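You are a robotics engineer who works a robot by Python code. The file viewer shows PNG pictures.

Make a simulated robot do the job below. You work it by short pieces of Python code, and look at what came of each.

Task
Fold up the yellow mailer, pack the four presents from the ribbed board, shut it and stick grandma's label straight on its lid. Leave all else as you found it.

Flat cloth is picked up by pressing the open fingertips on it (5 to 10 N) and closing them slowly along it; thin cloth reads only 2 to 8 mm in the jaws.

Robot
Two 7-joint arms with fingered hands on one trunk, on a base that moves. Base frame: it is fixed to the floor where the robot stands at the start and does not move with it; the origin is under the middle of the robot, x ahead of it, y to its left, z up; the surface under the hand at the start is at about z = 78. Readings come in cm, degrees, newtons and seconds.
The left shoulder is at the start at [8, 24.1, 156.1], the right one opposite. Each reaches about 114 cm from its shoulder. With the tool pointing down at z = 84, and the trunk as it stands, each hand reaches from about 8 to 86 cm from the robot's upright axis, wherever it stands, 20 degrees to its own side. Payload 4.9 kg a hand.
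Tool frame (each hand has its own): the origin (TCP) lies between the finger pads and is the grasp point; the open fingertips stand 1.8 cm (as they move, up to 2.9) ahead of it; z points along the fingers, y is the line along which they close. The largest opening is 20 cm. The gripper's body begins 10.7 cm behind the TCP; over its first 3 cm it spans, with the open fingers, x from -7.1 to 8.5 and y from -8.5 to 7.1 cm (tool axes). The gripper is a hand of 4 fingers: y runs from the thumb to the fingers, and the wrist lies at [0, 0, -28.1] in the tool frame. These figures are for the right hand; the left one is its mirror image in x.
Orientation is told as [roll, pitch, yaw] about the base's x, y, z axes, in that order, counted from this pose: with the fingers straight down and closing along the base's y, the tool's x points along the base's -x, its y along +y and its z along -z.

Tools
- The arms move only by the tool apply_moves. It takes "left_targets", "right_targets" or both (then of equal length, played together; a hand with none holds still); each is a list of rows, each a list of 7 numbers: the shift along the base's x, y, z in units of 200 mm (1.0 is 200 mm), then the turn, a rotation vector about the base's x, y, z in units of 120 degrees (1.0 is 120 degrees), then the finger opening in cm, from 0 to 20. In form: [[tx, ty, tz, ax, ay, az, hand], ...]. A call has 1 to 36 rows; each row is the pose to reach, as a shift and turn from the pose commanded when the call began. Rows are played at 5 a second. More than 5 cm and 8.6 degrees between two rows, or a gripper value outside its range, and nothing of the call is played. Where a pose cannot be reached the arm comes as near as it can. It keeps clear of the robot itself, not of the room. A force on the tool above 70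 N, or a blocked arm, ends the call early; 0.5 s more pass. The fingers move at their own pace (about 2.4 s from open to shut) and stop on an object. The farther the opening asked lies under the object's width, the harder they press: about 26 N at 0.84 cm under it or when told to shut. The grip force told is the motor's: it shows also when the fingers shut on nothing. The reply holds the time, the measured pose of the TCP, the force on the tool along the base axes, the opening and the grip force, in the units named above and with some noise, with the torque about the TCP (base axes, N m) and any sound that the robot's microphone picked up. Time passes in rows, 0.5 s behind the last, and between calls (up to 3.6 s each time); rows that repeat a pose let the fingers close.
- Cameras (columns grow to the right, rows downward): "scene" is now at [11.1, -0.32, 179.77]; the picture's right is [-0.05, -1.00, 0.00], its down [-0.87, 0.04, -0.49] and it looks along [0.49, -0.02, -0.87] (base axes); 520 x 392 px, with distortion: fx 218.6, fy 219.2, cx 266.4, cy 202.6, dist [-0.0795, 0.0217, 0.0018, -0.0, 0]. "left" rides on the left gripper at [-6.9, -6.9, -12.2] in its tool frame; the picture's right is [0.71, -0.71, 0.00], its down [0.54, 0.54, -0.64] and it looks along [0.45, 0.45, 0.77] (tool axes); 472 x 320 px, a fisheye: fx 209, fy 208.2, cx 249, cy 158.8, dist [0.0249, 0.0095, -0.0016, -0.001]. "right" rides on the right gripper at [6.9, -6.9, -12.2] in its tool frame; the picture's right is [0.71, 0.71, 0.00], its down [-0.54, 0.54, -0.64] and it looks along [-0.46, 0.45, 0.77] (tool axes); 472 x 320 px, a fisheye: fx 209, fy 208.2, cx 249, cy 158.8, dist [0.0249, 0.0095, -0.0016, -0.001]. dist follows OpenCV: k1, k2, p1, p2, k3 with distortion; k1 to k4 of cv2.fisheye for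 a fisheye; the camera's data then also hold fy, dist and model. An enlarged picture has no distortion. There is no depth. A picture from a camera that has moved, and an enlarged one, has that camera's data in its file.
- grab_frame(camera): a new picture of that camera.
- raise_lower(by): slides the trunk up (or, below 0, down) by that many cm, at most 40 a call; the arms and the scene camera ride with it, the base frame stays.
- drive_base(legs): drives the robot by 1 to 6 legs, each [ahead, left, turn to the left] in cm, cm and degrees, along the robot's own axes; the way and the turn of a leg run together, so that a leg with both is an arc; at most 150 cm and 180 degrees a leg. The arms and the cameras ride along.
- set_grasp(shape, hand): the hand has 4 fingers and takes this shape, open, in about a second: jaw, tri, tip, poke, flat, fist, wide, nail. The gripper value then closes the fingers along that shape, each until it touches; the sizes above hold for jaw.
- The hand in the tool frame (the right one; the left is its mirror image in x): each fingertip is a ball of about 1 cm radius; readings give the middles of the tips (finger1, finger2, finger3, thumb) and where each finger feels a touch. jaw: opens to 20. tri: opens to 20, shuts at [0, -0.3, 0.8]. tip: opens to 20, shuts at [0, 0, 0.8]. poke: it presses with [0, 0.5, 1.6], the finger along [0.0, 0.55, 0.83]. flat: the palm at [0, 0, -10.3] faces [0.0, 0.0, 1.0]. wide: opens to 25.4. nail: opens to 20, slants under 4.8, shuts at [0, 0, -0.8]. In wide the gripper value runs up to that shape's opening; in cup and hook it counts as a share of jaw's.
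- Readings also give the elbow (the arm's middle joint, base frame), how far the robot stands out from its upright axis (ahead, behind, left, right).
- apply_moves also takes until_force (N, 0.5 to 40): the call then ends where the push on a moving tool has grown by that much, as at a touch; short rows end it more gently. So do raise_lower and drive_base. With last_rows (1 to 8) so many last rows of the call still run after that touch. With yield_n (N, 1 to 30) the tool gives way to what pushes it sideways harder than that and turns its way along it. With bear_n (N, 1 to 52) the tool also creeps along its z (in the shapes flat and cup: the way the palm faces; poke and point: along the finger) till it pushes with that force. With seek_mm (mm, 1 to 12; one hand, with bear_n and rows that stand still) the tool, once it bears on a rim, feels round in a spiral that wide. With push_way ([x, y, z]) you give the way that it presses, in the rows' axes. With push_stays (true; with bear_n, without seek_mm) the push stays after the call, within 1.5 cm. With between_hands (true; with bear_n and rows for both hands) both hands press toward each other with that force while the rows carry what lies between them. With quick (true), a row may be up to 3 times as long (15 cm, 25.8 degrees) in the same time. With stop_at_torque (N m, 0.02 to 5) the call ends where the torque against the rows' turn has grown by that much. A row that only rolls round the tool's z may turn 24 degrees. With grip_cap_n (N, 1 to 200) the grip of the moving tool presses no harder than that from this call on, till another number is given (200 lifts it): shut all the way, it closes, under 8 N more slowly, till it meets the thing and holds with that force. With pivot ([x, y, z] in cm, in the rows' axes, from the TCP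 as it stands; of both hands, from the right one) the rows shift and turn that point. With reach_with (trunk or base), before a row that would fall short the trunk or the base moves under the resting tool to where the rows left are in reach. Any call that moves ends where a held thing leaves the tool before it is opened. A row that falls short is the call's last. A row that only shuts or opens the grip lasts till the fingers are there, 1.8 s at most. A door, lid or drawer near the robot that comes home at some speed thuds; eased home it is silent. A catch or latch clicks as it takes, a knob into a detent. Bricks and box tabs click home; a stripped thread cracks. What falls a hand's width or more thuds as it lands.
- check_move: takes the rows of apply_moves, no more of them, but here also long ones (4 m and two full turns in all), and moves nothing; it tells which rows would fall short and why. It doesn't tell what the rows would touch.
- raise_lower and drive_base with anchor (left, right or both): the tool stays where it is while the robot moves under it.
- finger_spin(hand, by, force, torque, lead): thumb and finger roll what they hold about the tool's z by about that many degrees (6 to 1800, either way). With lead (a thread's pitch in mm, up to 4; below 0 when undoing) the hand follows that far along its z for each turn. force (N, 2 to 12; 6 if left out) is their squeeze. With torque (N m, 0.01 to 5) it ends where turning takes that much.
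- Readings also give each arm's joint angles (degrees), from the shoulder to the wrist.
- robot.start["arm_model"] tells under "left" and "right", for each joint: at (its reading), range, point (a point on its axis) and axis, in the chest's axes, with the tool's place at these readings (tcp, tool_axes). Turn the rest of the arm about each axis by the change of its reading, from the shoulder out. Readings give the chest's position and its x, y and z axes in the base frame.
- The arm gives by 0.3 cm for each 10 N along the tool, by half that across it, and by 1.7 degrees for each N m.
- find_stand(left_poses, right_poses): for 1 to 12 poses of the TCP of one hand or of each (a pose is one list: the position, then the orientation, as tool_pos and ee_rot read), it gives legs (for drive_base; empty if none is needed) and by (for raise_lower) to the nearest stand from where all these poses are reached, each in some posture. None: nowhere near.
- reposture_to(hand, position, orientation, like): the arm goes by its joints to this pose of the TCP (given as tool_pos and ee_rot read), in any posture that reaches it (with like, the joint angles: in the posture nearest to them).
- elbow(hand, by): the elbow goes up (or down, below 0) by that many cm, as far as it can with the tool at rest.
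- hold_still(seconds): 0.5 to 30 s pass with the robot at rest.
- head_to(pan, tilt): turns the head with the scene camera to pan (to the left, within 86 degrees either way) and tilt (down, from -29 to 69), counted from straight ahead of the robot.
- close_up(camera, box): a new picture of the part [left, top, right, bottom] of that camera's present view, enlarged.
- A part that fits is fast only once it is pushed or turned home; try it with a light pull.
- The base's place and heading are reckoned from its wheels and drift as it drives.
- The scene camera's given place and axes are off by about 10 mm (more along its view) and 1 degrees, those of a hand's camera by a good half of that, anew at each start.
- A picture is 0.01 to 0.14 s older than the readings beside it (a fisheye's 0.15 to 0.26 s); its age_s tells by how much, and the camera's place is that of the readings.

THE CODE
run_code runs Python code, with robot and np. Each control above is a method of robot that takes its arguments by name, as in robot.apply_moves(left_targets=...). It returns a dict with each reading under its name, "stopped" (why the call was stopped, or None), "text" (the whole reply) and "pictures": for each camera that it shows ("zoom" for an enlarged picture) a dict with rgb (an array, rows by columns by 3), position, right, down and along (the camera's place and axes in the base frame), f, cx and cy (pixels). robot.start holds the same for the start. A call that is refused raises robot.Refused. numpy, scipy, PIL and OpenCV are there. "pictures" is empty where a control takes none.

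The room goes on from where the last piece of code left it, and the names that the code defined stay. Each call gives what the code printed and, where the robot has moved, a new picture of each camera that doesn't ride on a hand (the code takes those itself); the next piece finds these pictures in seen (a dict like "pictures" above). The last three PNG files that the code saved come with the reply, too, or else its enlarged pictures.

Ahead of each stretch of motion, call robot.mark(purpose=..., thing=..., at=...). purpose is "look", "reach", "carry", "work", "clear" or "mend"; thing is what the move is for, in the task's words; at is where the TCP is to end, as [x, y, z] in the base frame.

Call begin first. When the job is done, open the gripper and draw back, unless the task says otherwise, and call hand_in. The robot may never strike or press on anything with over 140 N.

Request:
begin()

```text
The code runs in /workdir/runs/start0.
clock: 0.0
left_tool_pos: [68.34, 23.55, 94.82]
left_ee_rot: [0.0, 0.1, 0.0]
left_ft_force: [-0.6, 0.2, -0.8]
left_moment: [0.03, 0.0, 0.03]
left_opening: 20.02
left_grasp_force: 0.1
left_shape: jaw
left_fingertips: [[-10.99, 0.03, 0.72], [0.02, 11.0, 0.85], [11.02, 0.07, 0.73], [0.01, -11.0, 0.74]]
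left_joint angles: [-1.2, 19.8, 0.8, 86.7, -0.3, -106.3, 90.4]
left_elbow: [27.08, 23.62, 115.52]
right_tool_pos: [64.12, -21.98, 100.66]
right_ee_rot: [0.0, 0.1, 0.0]
right_ft_force: [-0.7, -0.4, 0.2]
right_moment: [0.0, -0.01, 0.0]
right_opening: 20.01
right_grasp_force: 0.1
right_shape: jaw
right_fingertips: [[10.95, 0.0, 0.83], [-0.01, 10.97, 0.77], [-10.83, -0.06, 0.78], [0.03, -10.97, 0.88]]
right_joint angles: [-25.2, 18.5, 28.6, 99.6, -9.7, -115.5, -96.4]
right_elbow: [24.89, -18.27, 114.83]
trunk travel left (down, up): [-57.9, 26.1]
robot x, y, heading: [0.36, 0.1, -0.1]
stands out: [80.4, 30.0, 35.6, 34.5]
chest position: [0.67, -0.03, 156.19]
chest axes: [[1.0, 0.0, -0.0041], [0.0, 1.0, -0.0002], [0.0041, 0.0002, 1.0]]
head pan, tilt: [-2.7, 60.4]
at 0 s; pictures: scene
```

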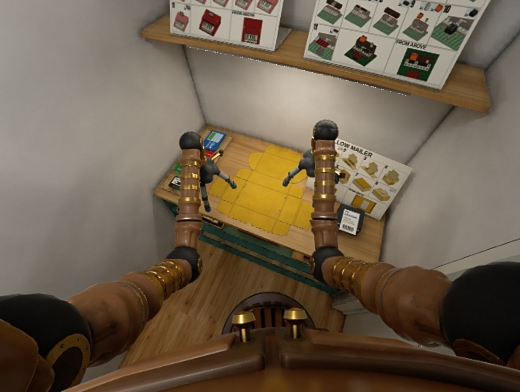

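```python
import numpy as np, cv2, json
from PIL import Image
print({k:(v if k not in('pictures','text') else '') for k,v in robot.start.items()})
p=robot.start['pictures']['scene']
print({k:v for k,v in p.items() if k!='rgb'})
def save(pic,name,s=1):
    im=Image.fromarray(np.asarray(pic['rgb']).astype(np.uint8))
    if s!=1: im=im.resize((int(im.width*s),int(im.height*s)),Image.LANCZOS)
    im.save(name)
r=robot.close_up(camera='scene',box=[140,100,420,290]); save(r['pictures']['zoom'],'a.png'); print(r['pictures']['zoom']['rgb'].shape)
r=robot.close_up(camera='scene',box=[325,130,415,220]); save(r['pictures']['zoom'],'b.png')
r=robot.close_up(camera='scene',box=[150,115,250,235]); save(r['pictures']['zoom'],'c.png')
```

```text
{'stopped': None, 'text': '', 'clock': 0.0, 'left_tool_pos': [68.34, 23.55, 94.82], 'left_ee_rot': [0.0, 0.1, 0.0], 'left_ft_force': [-0.6, 0.2, -0.8], 'left_moment': [0.03, 0.0, 0.03], 'left_opening': 20.02, 'left_grasp_force': 0.1, 'left_shape': 'jaw', 'left_fingertips': [[-10.99, 0.03, 0.72], [0.02, 11.0, 0.85], [11.02, 0.07, 0.73], [0.01, -11.0, 0.74]], 'left_joint angles': [-1.2, 19.8, 0.8, 86.7, -0.3, -106.3, 90.4], 'left_elbow': [27.08, 23.62, 115.52], 'right_tool_pos': [64.12, -21.98, 100.66], 'right_ee_rot': [0.0, 0.1, 0.0], 'right_ft_force': [-0.7, -0.4, 0.2], 'right_moment': [0.0, -0.01, 0.0], 'right_opening': 20.01, 'right_grasp_force': 0.1, 'right_shape': 'jaw', 'right_fingertips': [[10.95, 0.0, 0.83], [-0.01, 10.97, 0.77], [-10.83, -0.06, 0.78], [0.03, -10.97, 0.88]], 'right_joint angles': [-25.2, 18.5, 28.6, 99.6, -9.7, -115.5, -96.4], 'right_elbow': [24.89, -18.27, 114.83], 'trunk travel left (down, up)': [-57.9, 26.1], 'robot x, y, heading': [0.36, 0.1, -0.1], 'stands out': [80.4, 30.0, 35.6, 34.5], 'chest position': [0.67, -0.03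, 156.19], 'chest axes': [[1.0, 0.0, -0.0041], [0.0, 1.0, -0.0002], [0.0041, 0.0002, 1.0]], 'head pan, tilt': [-2.7, 60.4], 'pictures': '', 'arm_model': {'left': {'at': [-1.18, 19.83, 0.78, 86.66, -0.28, -106.32, 90.37], 'range': [[-107.0, 107.0], [-66.0, 124.0], [-147.0, 147.0], [2.0, 147.0], [-164.0, 164.0], [-115.0, 115.0], [-172.0, 172.0]], 'point': [[7.31, 24.07, 11.08], [7.35, 24.07, 0.05], [11.96, 23.98, -12.55], [26.59, 23.74, -40.53], [40.43, 23.63, -40.7], [67.31, 23.46, -32.61], [67.36, 23.46, -39.61]], 'axis': [[-0.0041, -0.0002, 1.0], [-0.0205, -0.9998, -0.0003], [-0.3431, 0.0068, 0.9393], [-0.0078, -1.0, 0.0044], [-0.9576, 0.0062, -0.2879], [-0.0064, -1.0, -0.0002], [-0.0072, -0.0002, 1.0]], 'slides': [False, False, False, False, False, False, False], 'tcp': [67.51, 23.46, -60.69], 'tool_axes': [[-1.0, -0.0001, -0.0072], [-0.0001, 1.0, 0.0002], [0.0072, 0.0002, -1.0]]}, 'right': {'at': [-25.23, 18.5, 28.61, 99.6, -9.68, -115.47, -96.35], 'range': [[-107.0, 107.0], [-66.0, 124.0], [-147.0, 147.0], [2.0, 147.0], [-164.0, 164.0], [-115.0, 115.0], [-172.0, 172.0]], 'point': [[7.31, -24.12, 11.07], [7.35, -24.12, 0.04], [11.26, -22.3, -12.67], [24.32, -18.39, -41.14], [37.98, -19.21, -39.05], [63.08, -22.02, -26.8], [63.13, -22.02, -33.8]], 'axis': [[0.0041, 0.0002, -1.0], [0.4262, -0.9046, 0.0016], [0.2909, 0.1354, -0.9471], [-0.036, -0.9877, -0.1522], [0.8942, -0.0999, 0.4365], [-0.1106, -0.9939, -0.001], [0.0072, 0.0002, -1.0]], 'slides': [False, False, False, False, False, False, False], 'tcp': [63.28, -22.01, -54.87], 'tool_axes': [[-1.0, -0.0001, -0.0072], [-0.0001, 1.0, 0.0002], [0.0072, 0.0002, -1.0]]}}}
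{'position': array([ 11.1 ,  -0.32, 179.77]), 'right': array([-4.720e-02, -9.989e-01,  4.000e-04]), 'down': array([-0.8706,  0.041 , -0.4904]), 'along': array([ 0.4898, -0.0235, -0.8715]), 'f': 218.6, 'cx': 266.4, 'cy': 202.6, 'fy': 219.2, 'dist': array([-0.0795,  0.0217,  0.0018, -0.    ,  0.    ]), 'model': 'radial', 'age_s': 0.023}
(392, 520, 3)
at 0 s; pictures: a.png, b.png, c.png
```

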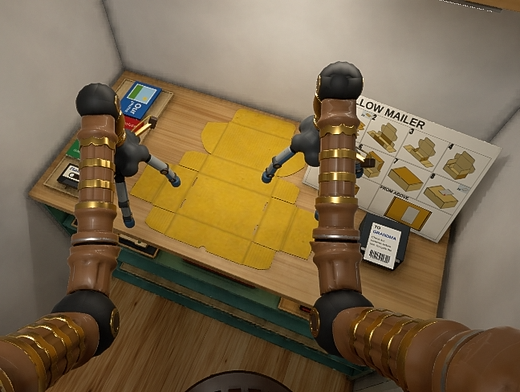

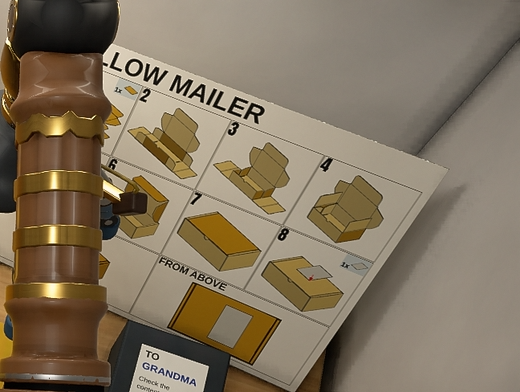

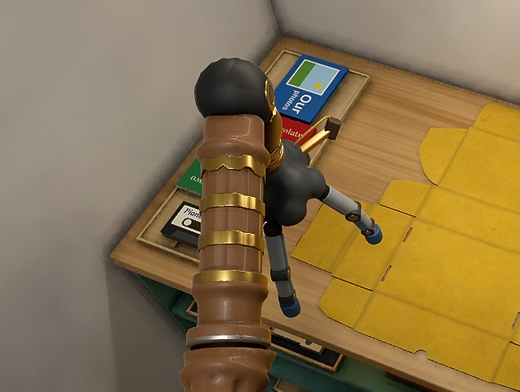

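```python
for c in ['left','right']:
    r=robot.grab_frame(camera=c); p=r['pictures'][c]; save(p,c+'.png',2); print({k:v for k,v in p.items() if k!='rgb'})
r=robot.close_up(camera='scene',box=[200,135,330,245]); save(r['pictures']['zoom'],'c.png')
print({k:v for k,v in r['pictures']['zoom'].items() if k!='rgb'})
```

```text
{'position': array([ 75.15,  16.57, 107.09]), 'right': array([-7.067e-01, -7.075e-01,  4.000e-04]), 'down': array([-0.5426,  0.5422,  0.6416]), 'along': array([-0.4542,  0.4532, -0.767 ]), 'f': 209.0, 'cx': 249.0, 'cy': 158.8, 'fy': 208.2, 'dist': array([ 0.0249,  0.0095, -0.0016, -0.001 ]), 'model': 'fisheye', 'age_s': 0.191}
{'position': array([ 57.08, -28.87, 112.88]), 'right': array([-0.7072,  0.7071,  0.0008]), 'down': array([0.5421, 0.5415, 0.6425]), 'along': array([ 0.4538,  0.4548, -0.7663]), 'f': 209.0, 'cx': 249.0, 'cy': 158.8, 'fy': 208.2, 'dist': array([ 0.0249,  0.0095, -0.0016, -0.001 ]), 'model': 'fisheye', 'age_s': 0.196}
{'position': array([ 11.1 ,  -0.32, 179.77]), 'right': array([-4.720e-02, -9.989e-01,  4.000e-04]), 'down': array([-0.8706,  0.041 , -0.4904]), 'along': array([ 0.4898, -0.0235, -0.8715]), 'f': 769.7, 'cx': 265.0, 'cy': 241.3, 'age_s': 0.023}
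at 0 s; pictures: left.png, right.png, c.png
```

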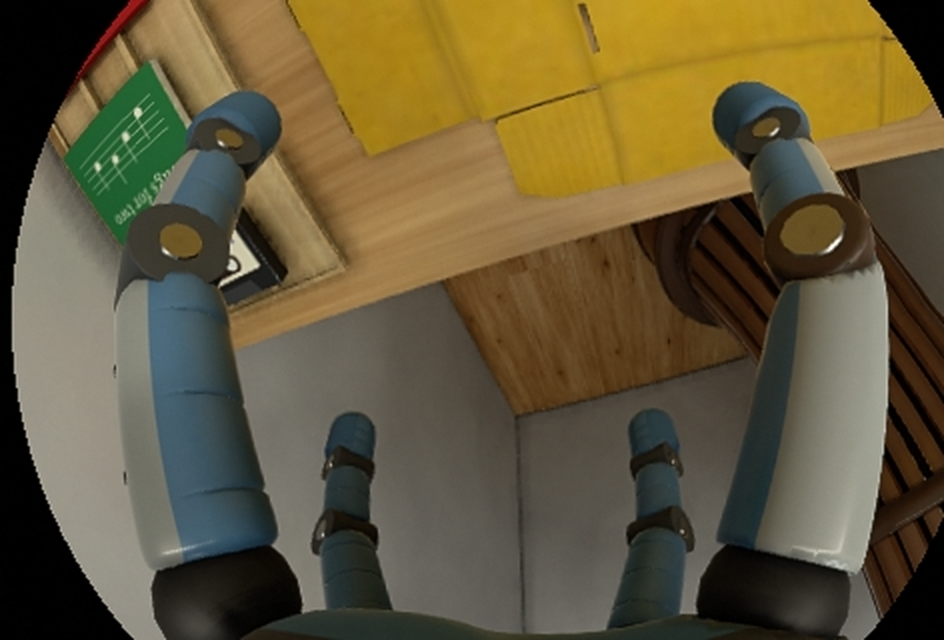

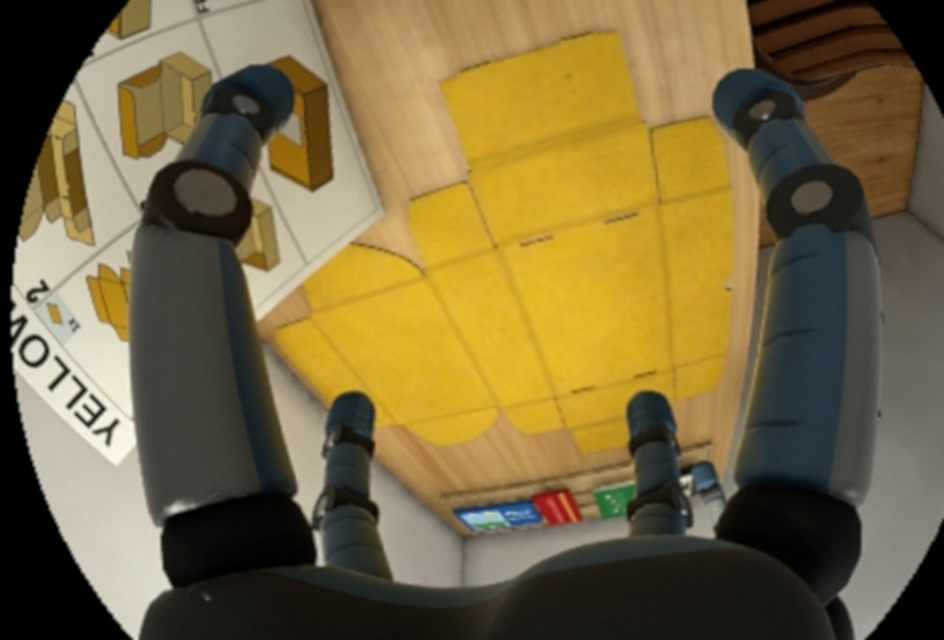

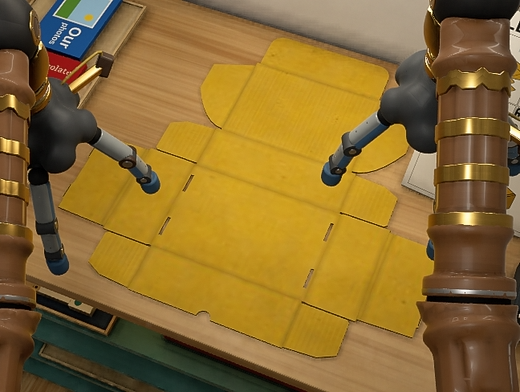

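```python
def proj(p,P):
    P=np.asarray(P,float); d=P-p['position']
    x=d@p['right']; y=d@p['down']; z=d@p['along']
    f=p['f']; fy=p.get('fy',f); m=p.get('model',None)
    if m=='fisheye':
        r=np.hypot(x,y); th=np.arctan2(r,z); k=p['dist']
        td=th*(1+k[0]*th**2+k[1]*th**4+k[2]*th**6+k[3]*th**8); s=td/np.maximum(r,1e-9)
        return np.stack([p['cx']+f*x*s,p['cy']+fy*y*s],-1)
    z=np.where(z>1e-3,z,1e-3); a=x/z;b=y/z
    if m=='radial':
        k1,k2,p1,p2,k3=p['dist']; r2=a*a+b*b; s=1+k1*r2+k2*r2**2+k3*r2**3
        a,b=a*s+2*p1*a*b+p2*(r2+2*a*a), b*s+p1*(r2+2*b*b)+2*p2*a*b
    return np.stack([p['cx']+f*a,p['cy']+fy*b],-1)
def ray(p,u,v):
    f=p['f']; fy=p.get('fy',f); m=p.get('model',None)
    a=(u-p['cx'])/f; b=(v-p['cy'])/fy
    if m=='fisheye':
        td=np.hypot(a,b); th=td; k=p['dist']
        for i in range(20): th=td/(1+k[0]*th**2+k[1]*th**4+k[2]*th**6+k[3]*th**8)
        s=np.sin(th)/max(td,1e-9); d=np.array([a*s,b*s,np.cos(th)])
    else:
        if m=='radial':
            K=np.eye(3); a,b=cv2.undistortPoints(np.array([[[a,b]]],float),K,np.array(p['dist'],float))[0,0]
        d=np.array([a,b,1.])
    w=d[0]*p['right']+d[1]*p['down']+d[2]*p['along']
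    return w/np.linalg.norm(w)
def hit(p,u,v,z):
    w=ray(p,u,v); return p['position']+w*(z-p['position'][2])/w[2]
def zoom(cam,box): return robot.close_up(camera=cam,box=[int(b) for b in box])['pictures']['zoom']
def ortho(pics,O,ex,ey,xr,yr,z,s=12,grid=True,step=5):
    # picture: up=+ex, left=+ey
    xs=np.arange(xr[1],xr[0],-1/s); ys=np.arange(yr[1],yr[0],-1/s)
    X,Y=np.meshgrid(xs,ys,indexing='ij')
    P=np.array([O[0],O[1],z])+X[...,None]*np.array([ex[0],ex[1],0])+Y[...,None]*np.array([ey[0],ey[1],0])
    out=np.zeros(X.shape+(3,),np.uint8)
    for p in pics:
        uv=proj(p,P).astype(np.float32); im=np.asarray(p['rgb']).astype(np.uint8); h,w=im.shape[:2]
        m=(uv[...,0]>1)&(uv[...,0]<w-2)&(uv[...,1]>1)&(uv[...,1]<h-2)
        o=cv2.remap(im,uv[...,0],uv[...,1],cv2.INTER_CUBIC); out[m]=o[m]
    if grid:
        g=out.copy()
        for x in np.arange(np.ceil(xr[0]/step)*step,xr[1],step):
            r=int(round((xr[1]-x)*s)); cv2.line(g,(0,r),(out.shape[1],r),(0,255,255),1); cv2.putText(out,'%g'%x,(0,r-2),0,0.4,(255,255,255),1);cv2.putText(g,'%g'%x,(0,r-2),0,0.4,(255,255,255),1)
        for y in np.arange(np.ceil(yr[0]/step)*step,yr[1],step):
            c=int(round((yr[1]-y)*s)); cv2.line(g,(c,0),(c,out.shape[0]),(0,255,255),1); cv2.putText(out,'%g'%y,(c+2,10),0,0.4,(255,255,255),1);cv2.putText(g,'%g'%y,(c+2,10),0,0.4,(255,255,255),1)
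        out=(0.75*out+0.25*g).astype(np.uint8)
    return out
def sv(a,n): Image.fromarray(a).save(n)
tiles=[zoom('scene',[x,y,x+87,y+65]) for x in range(140,400,65) for y in range(115,280,48)]
tiles0=tiles
sv(ortho(tiles,(0,0),(1,0),(0,1),(30,115),(-70,60),78,10),'a.png')
sv(cv2.resize(np.asarray(zoom('scene',[335,140,410,205])['rgb']),None,fx=2.2,fy=2.2,interpolation=cv2.INTER_CUBIC),'b.png')
```

```text
at 0 s; pictures: a.png, b.png
```

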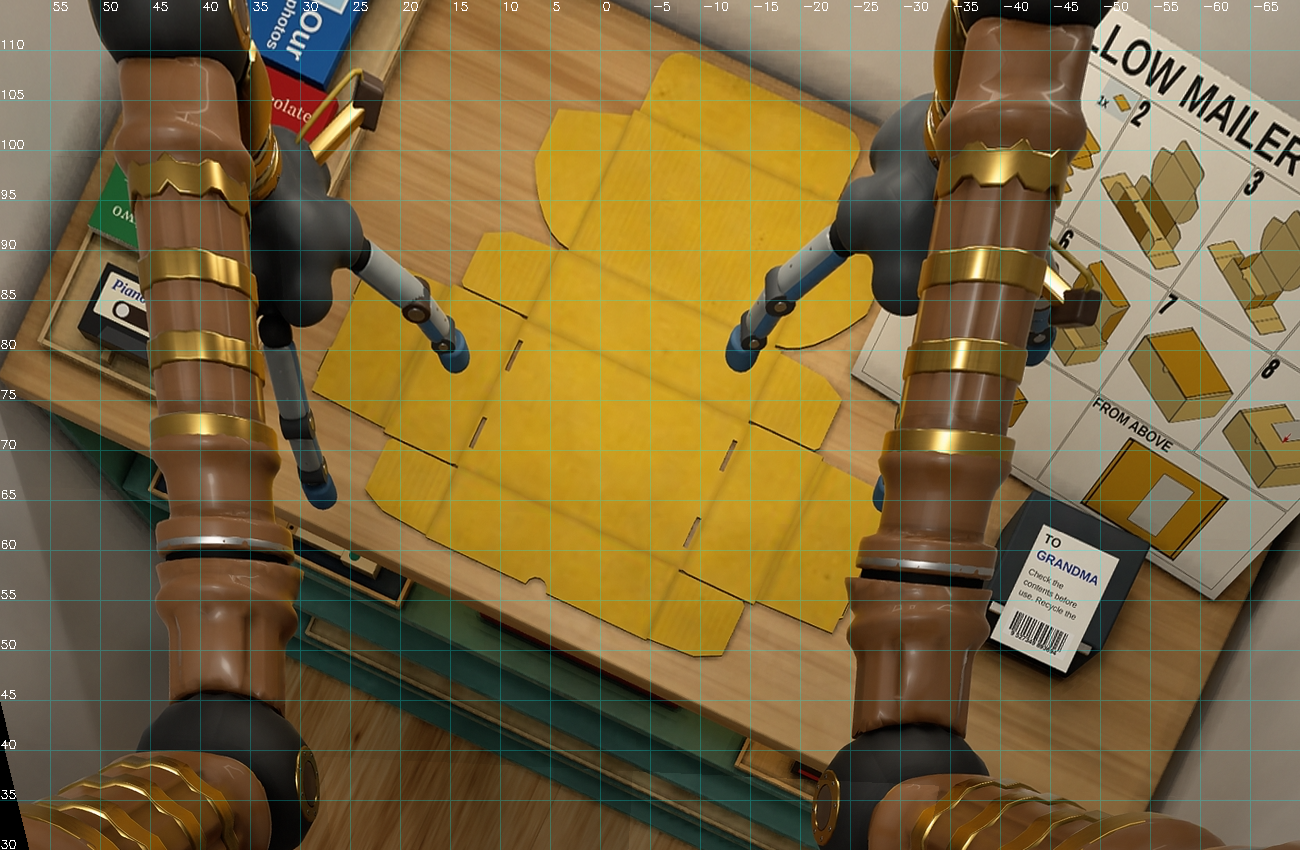

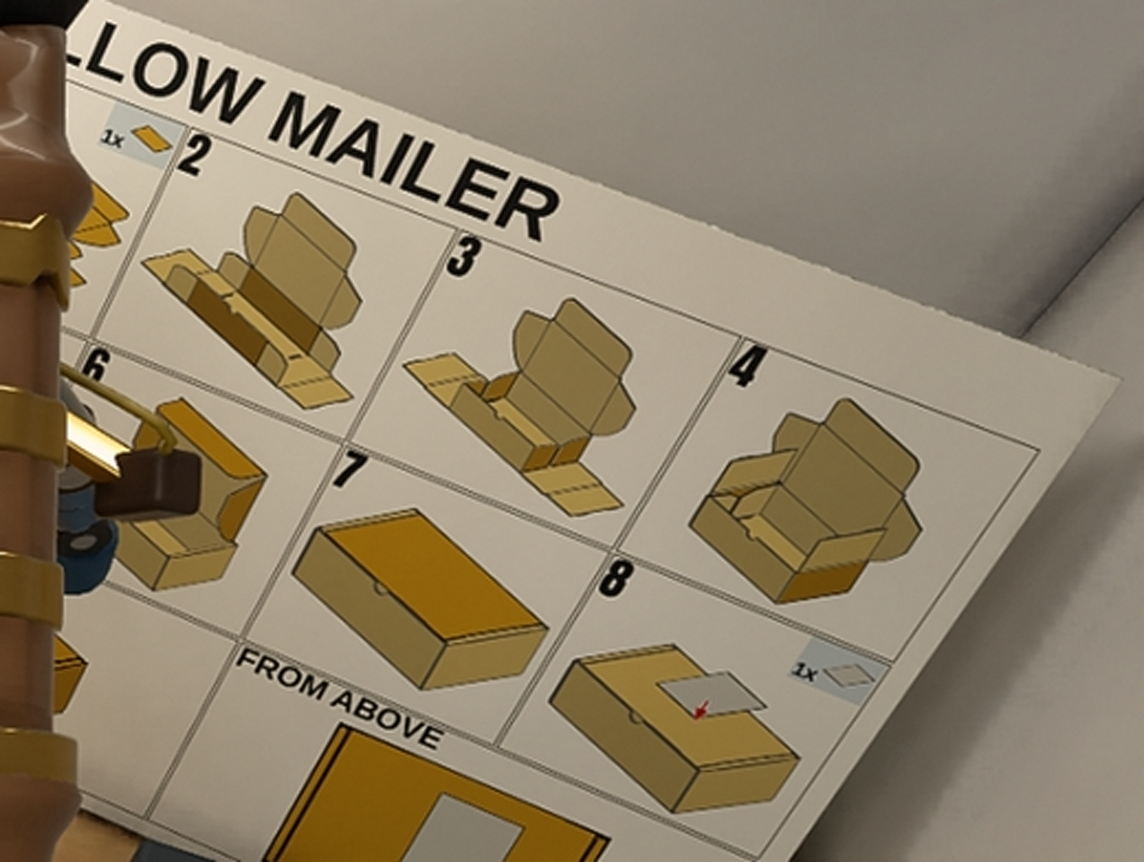

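```python
def up(p,s=2): return cv2.resize(np.asarray(p['rgb']).astype(np.uint8),None,fx=s,fy=s,interpolation=cv2.INTER_CUBIC)
sv(np.rot90(up(zoom('right',[20,0,200,170]),2.2),-1).copy(),'a.png')
sv(up(zoom('scene',[325,195,385,245]),2),'b.png')
sv(up(zoom('right',[210,220,370,280]),2.5),'c.png')
```

```text
at 0 s; pictures: a.png, b.png, c.png
```

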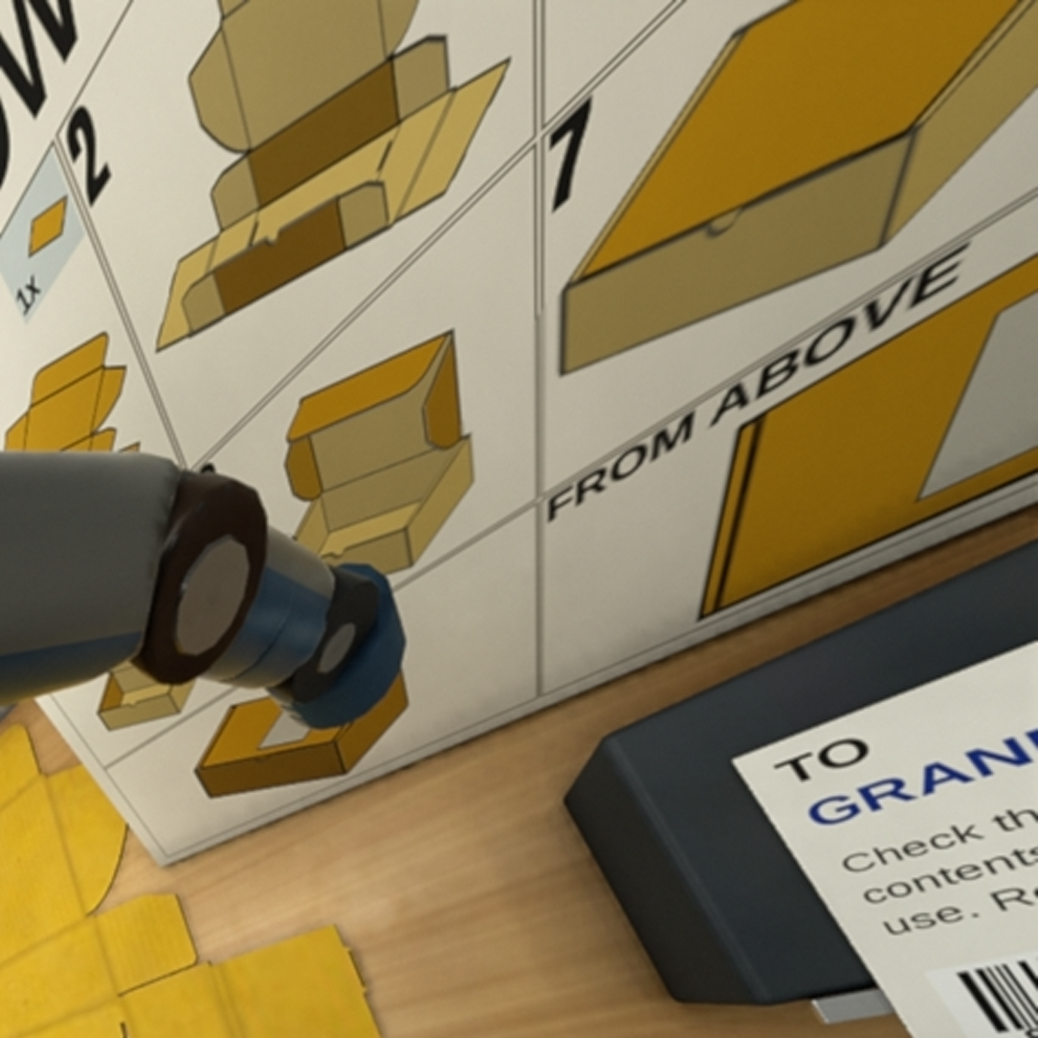

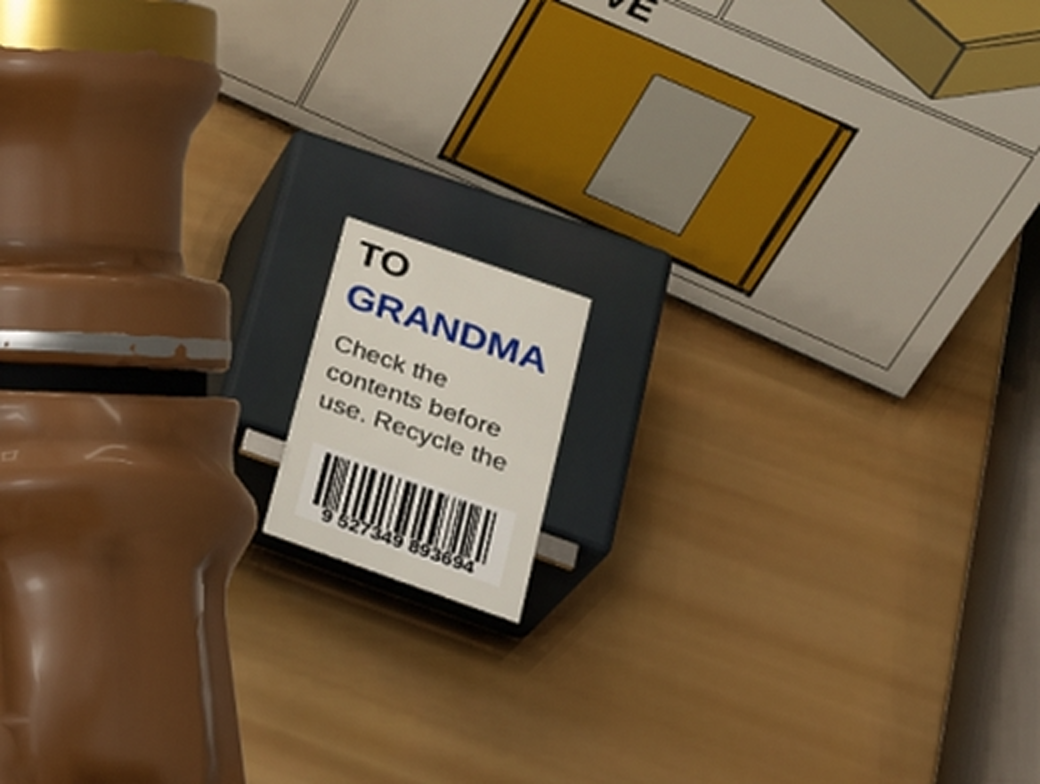

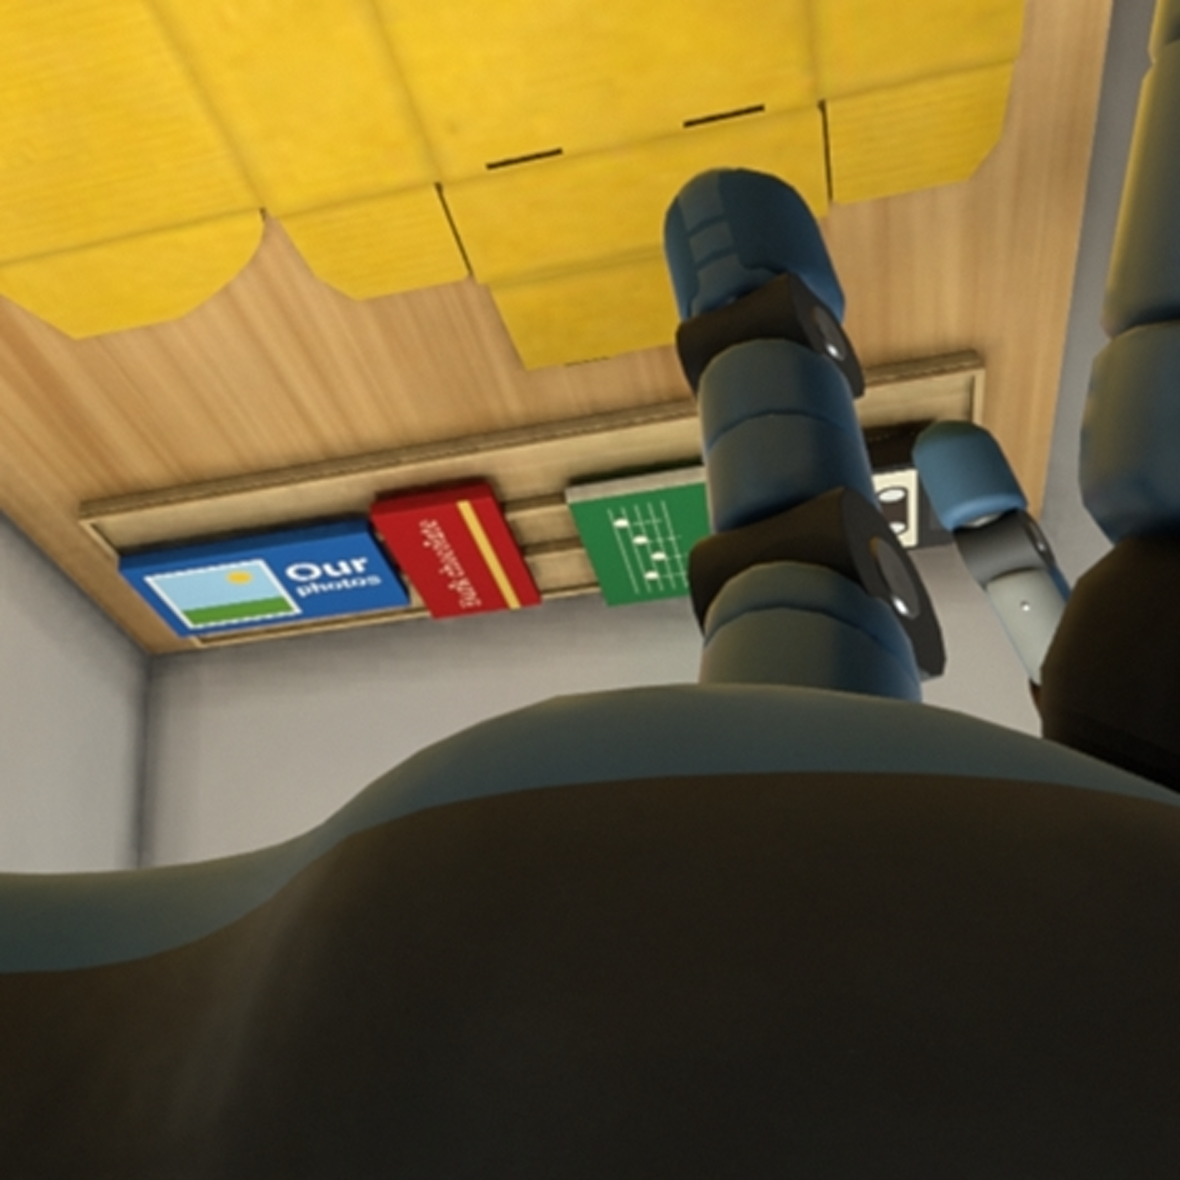

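```python
a=np.radians(-25.1); EX=np.array([np.cos(a),np.sin(a),0]); EY=np.array([-np.sin(a),np.cos(a),0])
def T(P): P=np.asarray(P); return np.array([P@EX,P@EY,P[2]])
S0=robot.start['pictures']['scene']
sv(ortho(tiles0,(0,0),EX,EY,(42,110),(-5,65),78,16,step=5),'a.png')
R0=robot.grab_frame(camera='right')['pictures']['right']; L0=robot.grab_frame(camera='left')['pictures']['left']
rt0=[zoom('right',[x,y,x+100,y+100]) for x in range(100,380,65) for y in range(0,221,55)]
sv(ortho(rt0,(0,0),EX,EY,(42,110),(-5,65),78,16,step=5),'b.png')
sv(up(S0,2.5),'c.png')
for n,(u,v) in dict(tableBL=(207,124),tableFL=(153,195),tableFR=(378,280)).items(): print(n,T(hit(S0,u,v,78)))
```

```text
tableBL [104.59790245  87.21135276  78.        ]
tableFL [43.6252983  86.42930521 78.        ]
tableFR [ 45.26609635 -36.2523513   78.        ]
at 0 s; pictures: a.png, b.png, c.png
```

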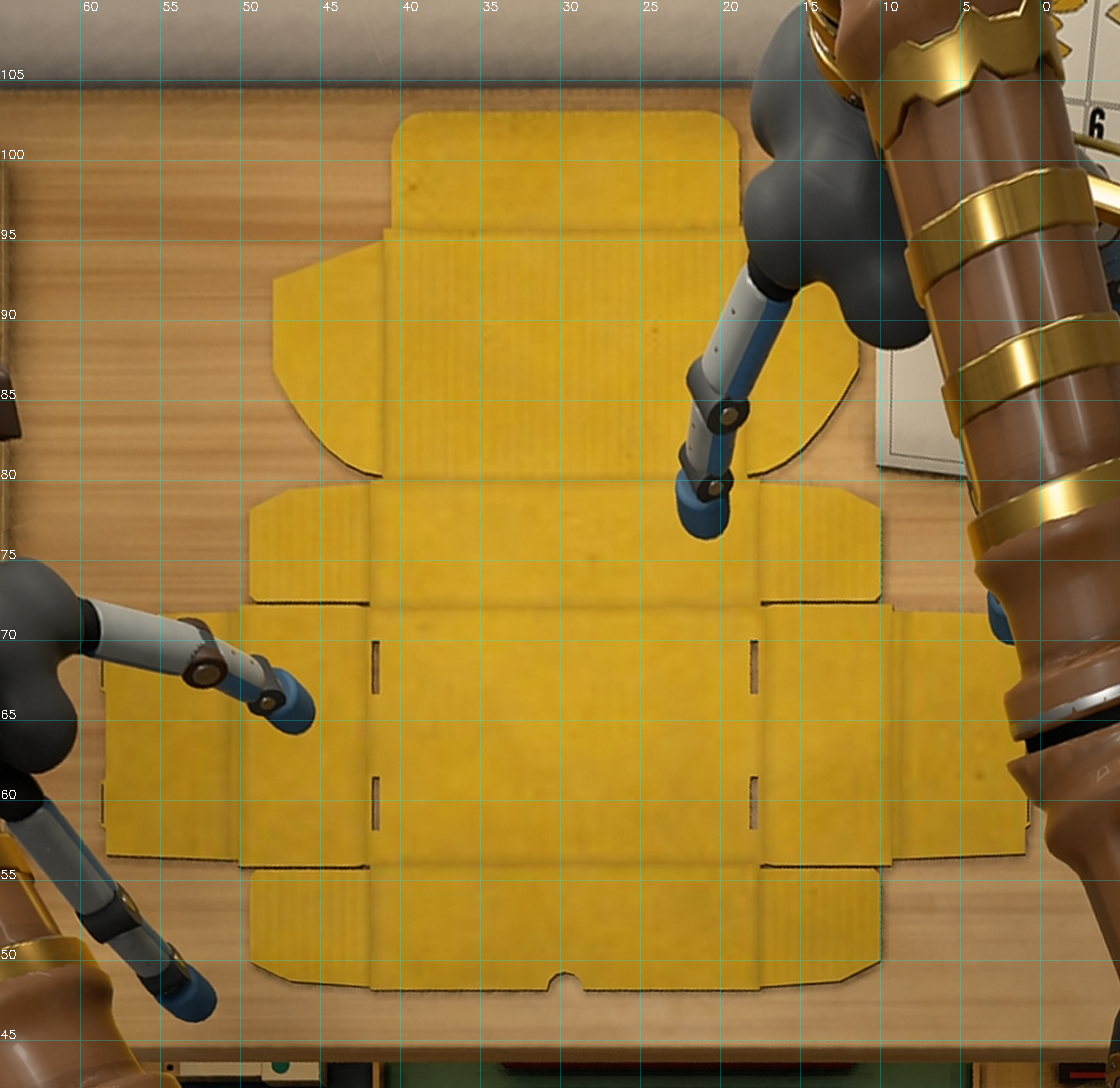

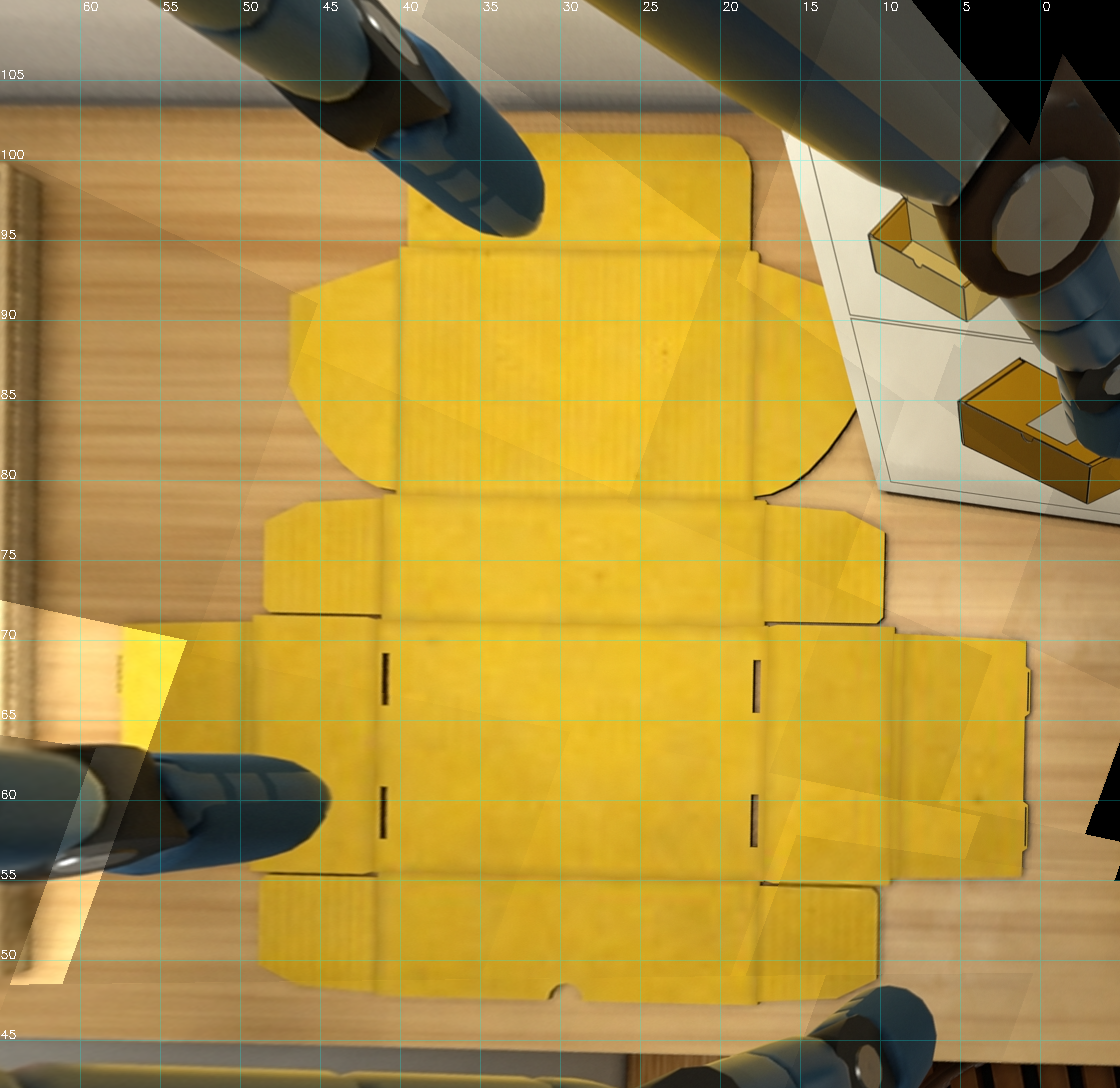

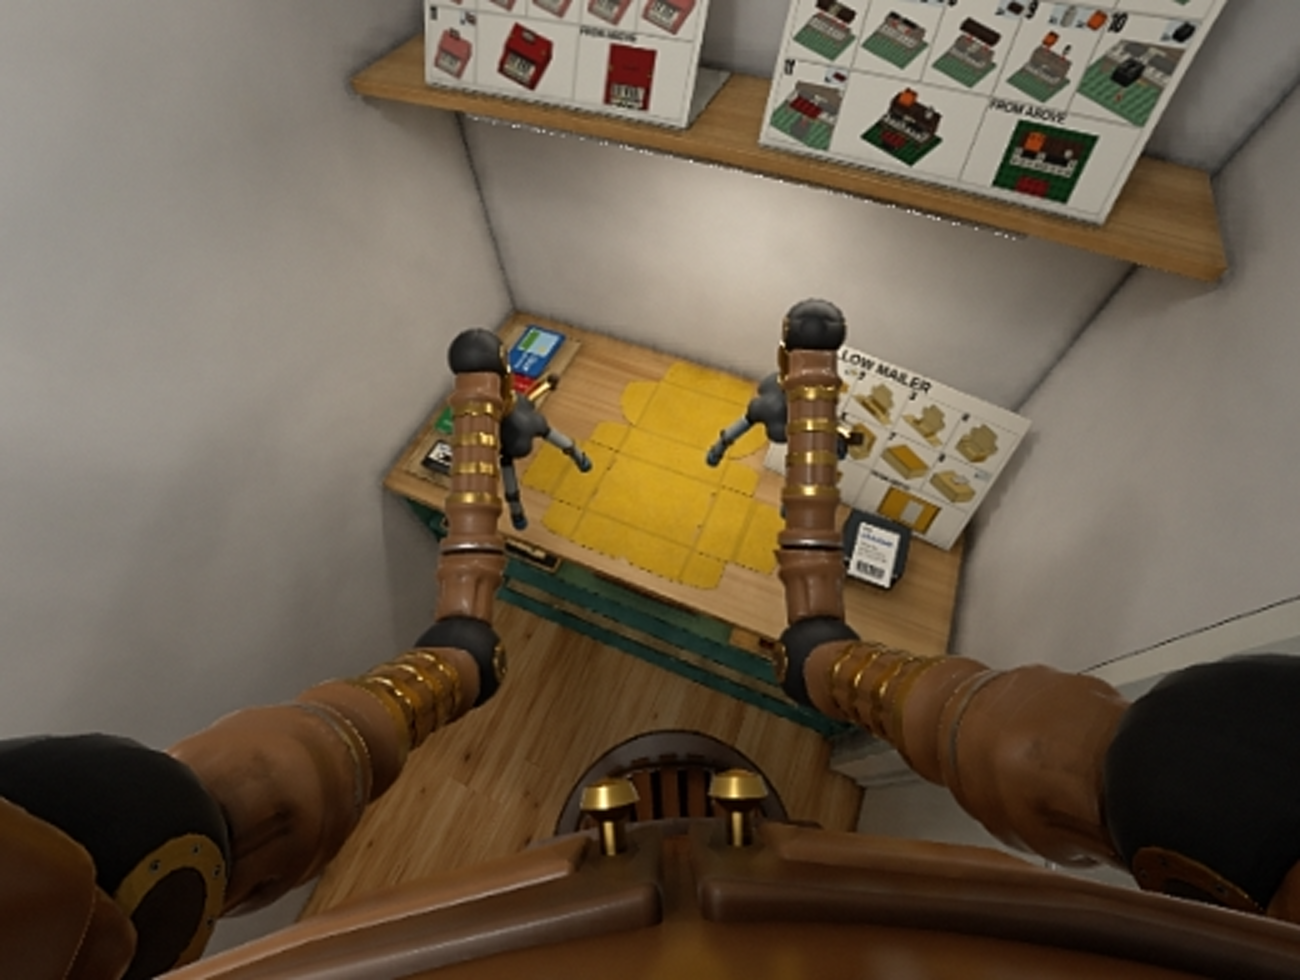

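```python
def plane_hit(p,u,v,n,d):
    w=ray(p,u,v); return p['position']+w*(d-p['position']@n)/(w@n)
print('shelf FL',T(plane_hit(S0,352/2.5,82/2.5,EY,87.5)),T(plane_hit(S0,354/2.5,93/2.5,EY,87.5)))
print('shelf FR',T(plane_hit(S0,1225/2.5,270/2.5,EY,-36.5)),'BR',T(plane_hit(S0,1210/2.5,175/2.5,EX,104.8)))
print('sheet bottom R',T(hit(S0,951/2.5,548/2.5,78)),' top R',T(plane_hit(S0,1031/2.5,419/2.5,EY,-32.5)))
print('floor under cabinet',T(hit(S0,500/2.5,603/2.5,0)),T(hit(S0,830/2.5,735/2.5,0)),'base front',T(hit(S0,672/2.5,731/2.5,20)))
sv(up(zoom('left',[230,0,340,110]),2),'a.png')
sv(up(zoom('left',[100,0,220,140]),2),'b.png')
sv(up(zoom('scene',[180,135,245,215]),2),'c.png')
```

```text
shelf FL [ 81.87811304  87.5        142.18840863] [ 81.3828781   87.5        140.82349188]
shelf FR [ 85.79150747 -36.5        140.93357257] BR [104.8        -35.63946725 142.43356118]
sheet bottom R [ 76.7557041  -32.69793168  78.        ]  top R [ 89.09687612 -32.5        106.59196279]
floor under cabinet [46.51886818 81.47929637  0.        ] [ 48.16778508 -35.08211246   0.        ] base front [28.63126744 10.16634035 20.        ]
at 0 s; pictures: a.png, b.png, c.png
```

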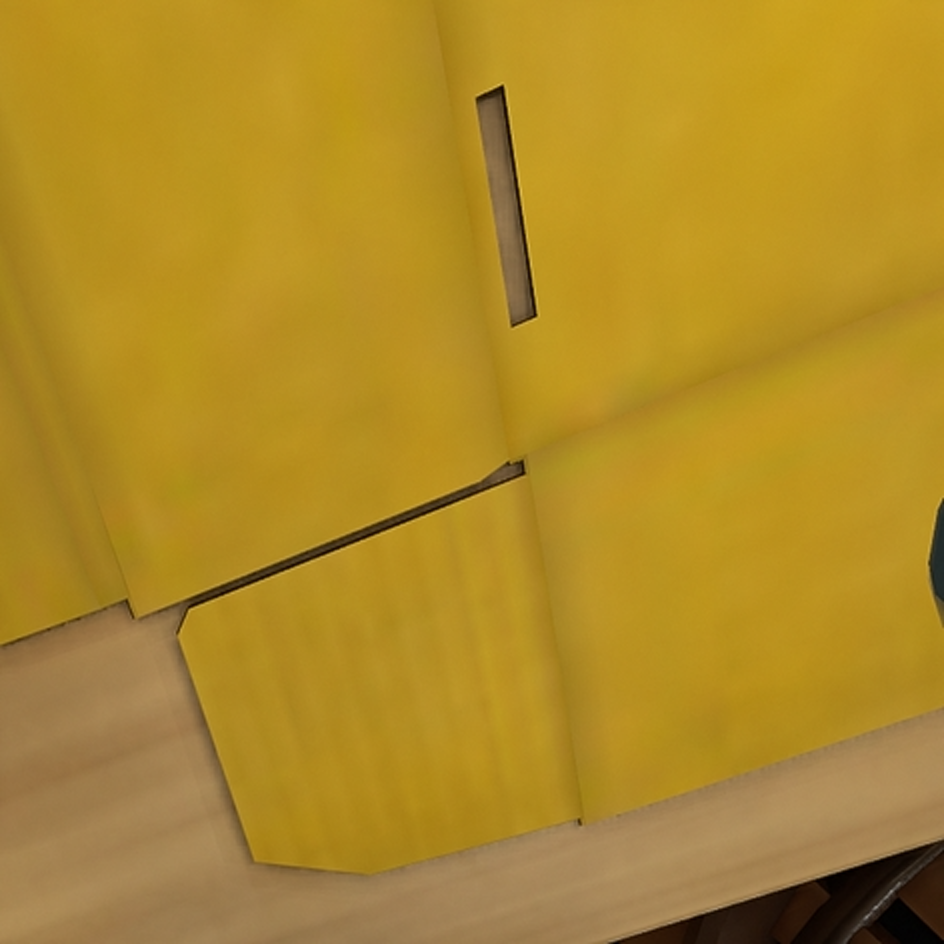

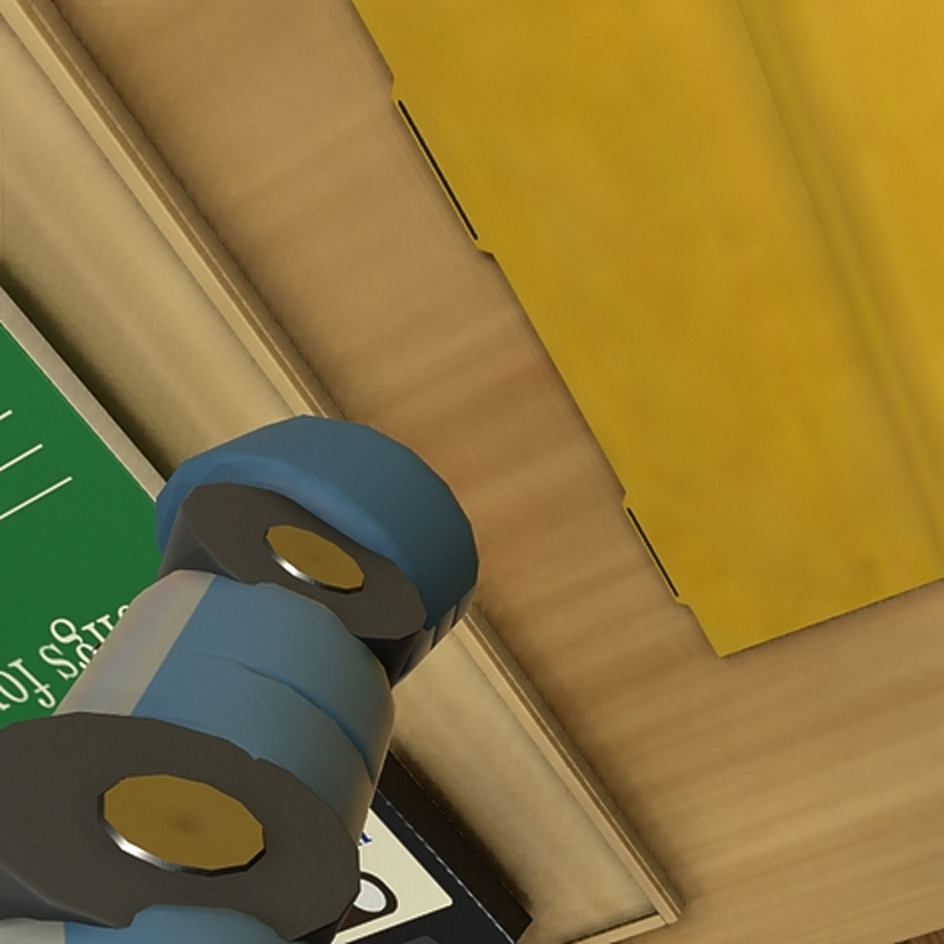

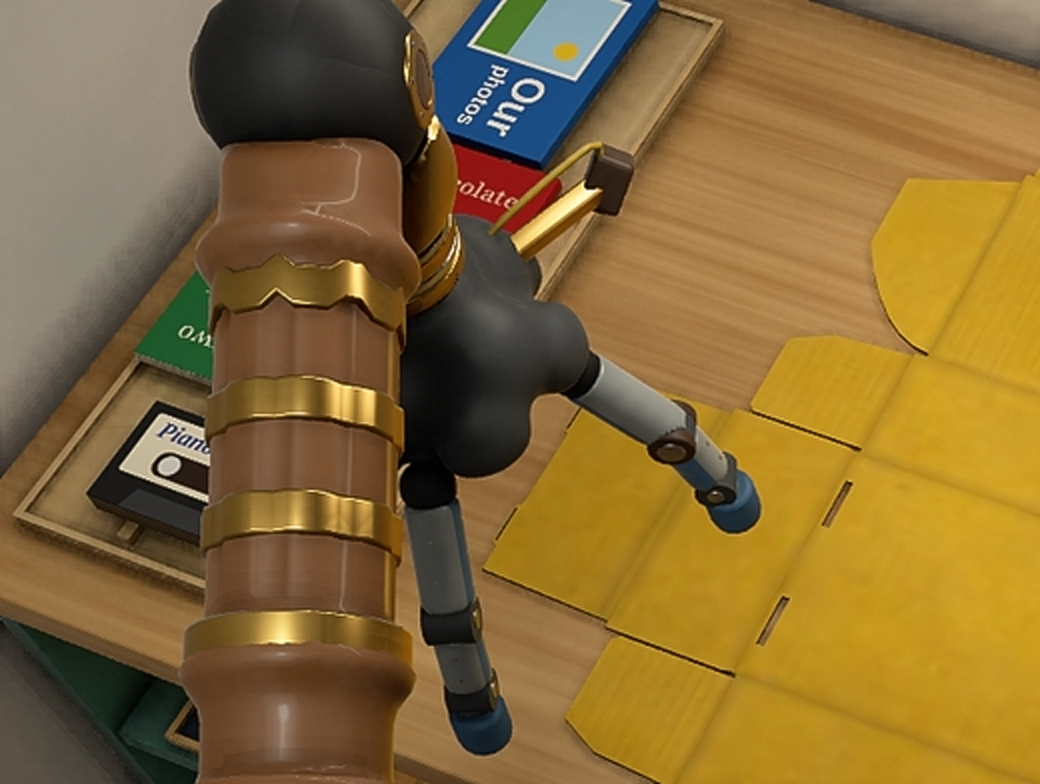

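```python
th=np.radians(-25.5); tgt=(10*EX+29.7*EY)[:2]-np.array([0.36,0.1])
V=np.array([[np.sin(th),-(1-np.cos(th))],[1-np.cos(th),np.sin(th)]])/th
al=np.linalg.solve(V,tgt); print(al,tgt)
robot.mark(purpose='reach',thing='yellow mailer',at=[93.0,14.5,94.8])
r=robot.drive_base(legs=[[float(al[0]),float(al[1]),-25.5]]); print(r['text'])
```

```text
[15.92295353 26.91852175] [21.29441085 22.5533991 ]
clock: 2.2
left_tool_pos: [92.71, 12.89, 95.03]
left_ee_rot: [0.1, 0.0, -26.1]
left_ft_force: [0.1, 1.4, -0.4]
left_moment: [0.01, -0.03, 0.02]
left_opening: 20.02
left_grasp_force: 0.0
left_shape: jaw
left_fingertips: [[-10.99, 0.03, 0.72], [0.02, 11.0, 0.85], [11.02, 0.07, 0.73], [0.01, -11.0, 0.74]]
left_joint angles: [-1.2, 19.8, 0.8, 86.7, -0.3, -106.4, 90.3]
left_elbow: [55.65, 31.15, 115.49]
right_tool_pos: [68.9, -26.09, 100.79]
right_ee_rot: [0.1, 0.1, -26.1]
right_ft_force: [0.2, 0.0, -0.2]
right_moment: [0.01, 0.0, 0.01]
right_opening: 20.01
right_grasp_force: 0.1
right_shape: jaw
right_fingertips: [[10.95, 0.0, 0.83], [-0.01, 10.97, 0.77], [-10.83, -0.06, 0.78], [0.03, -10.97, 0.88]]
right_joint angles: [-25.2, 18.5, 28.6, 99.7, -9.7, -115.6, -96.3]
right_elbow: [35.08, -5.42, 114.89]
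trunk travel left (down, up): [-57.9, 26.1]
robot x, y, heading: [20.89, 21.64, -26.1]
stands out: [80.2, 30.0, 35.5, 34.7]
chest position: [21.43, 21.52, 156.04]
chest axes: [[0.8981, -0.4399, -0.0031], [0.4399, 0.8981, 0.0011], [0.0023, -0.0023, 1.0]]
head pan, tilt: [-2.7, 60.4]
at 2 s; pictures: scene
```

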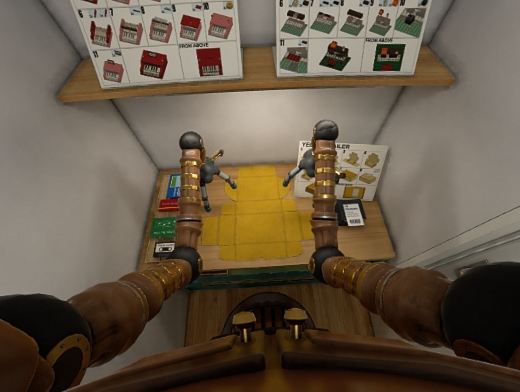

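```python
last=r
S1=robot.grab_frame(camera='scene')['pictures']['scene']
tiles1=[zoom('scene',[x,y,x+87,y+65]) for x in range(130,370,65) for y in range(135,260,48)]
sv(ortho(tiles1,(0,0),EX,EY,(40,110),(-38,90),78,12,step=5),'a.png')
R1=robot.grab_frame(camera='right')['pictures']['right']; L1=robot.grab_frame(camera='left')['pictures']['left']
save(R1,'right.png',2); save(L1,'left.png',2)
rt1=[zoom('right',[x,y,x+100,y+100]) for x in range(40,380,65) for y in range(0,221,55)]
lt1=[zoom('left',[x,y,x+100,y+100]) for x in range(40,380,65) for y in range(0,221,55)]
```

```text
at 2 s; pictures: a.png, right.png, left.png
```

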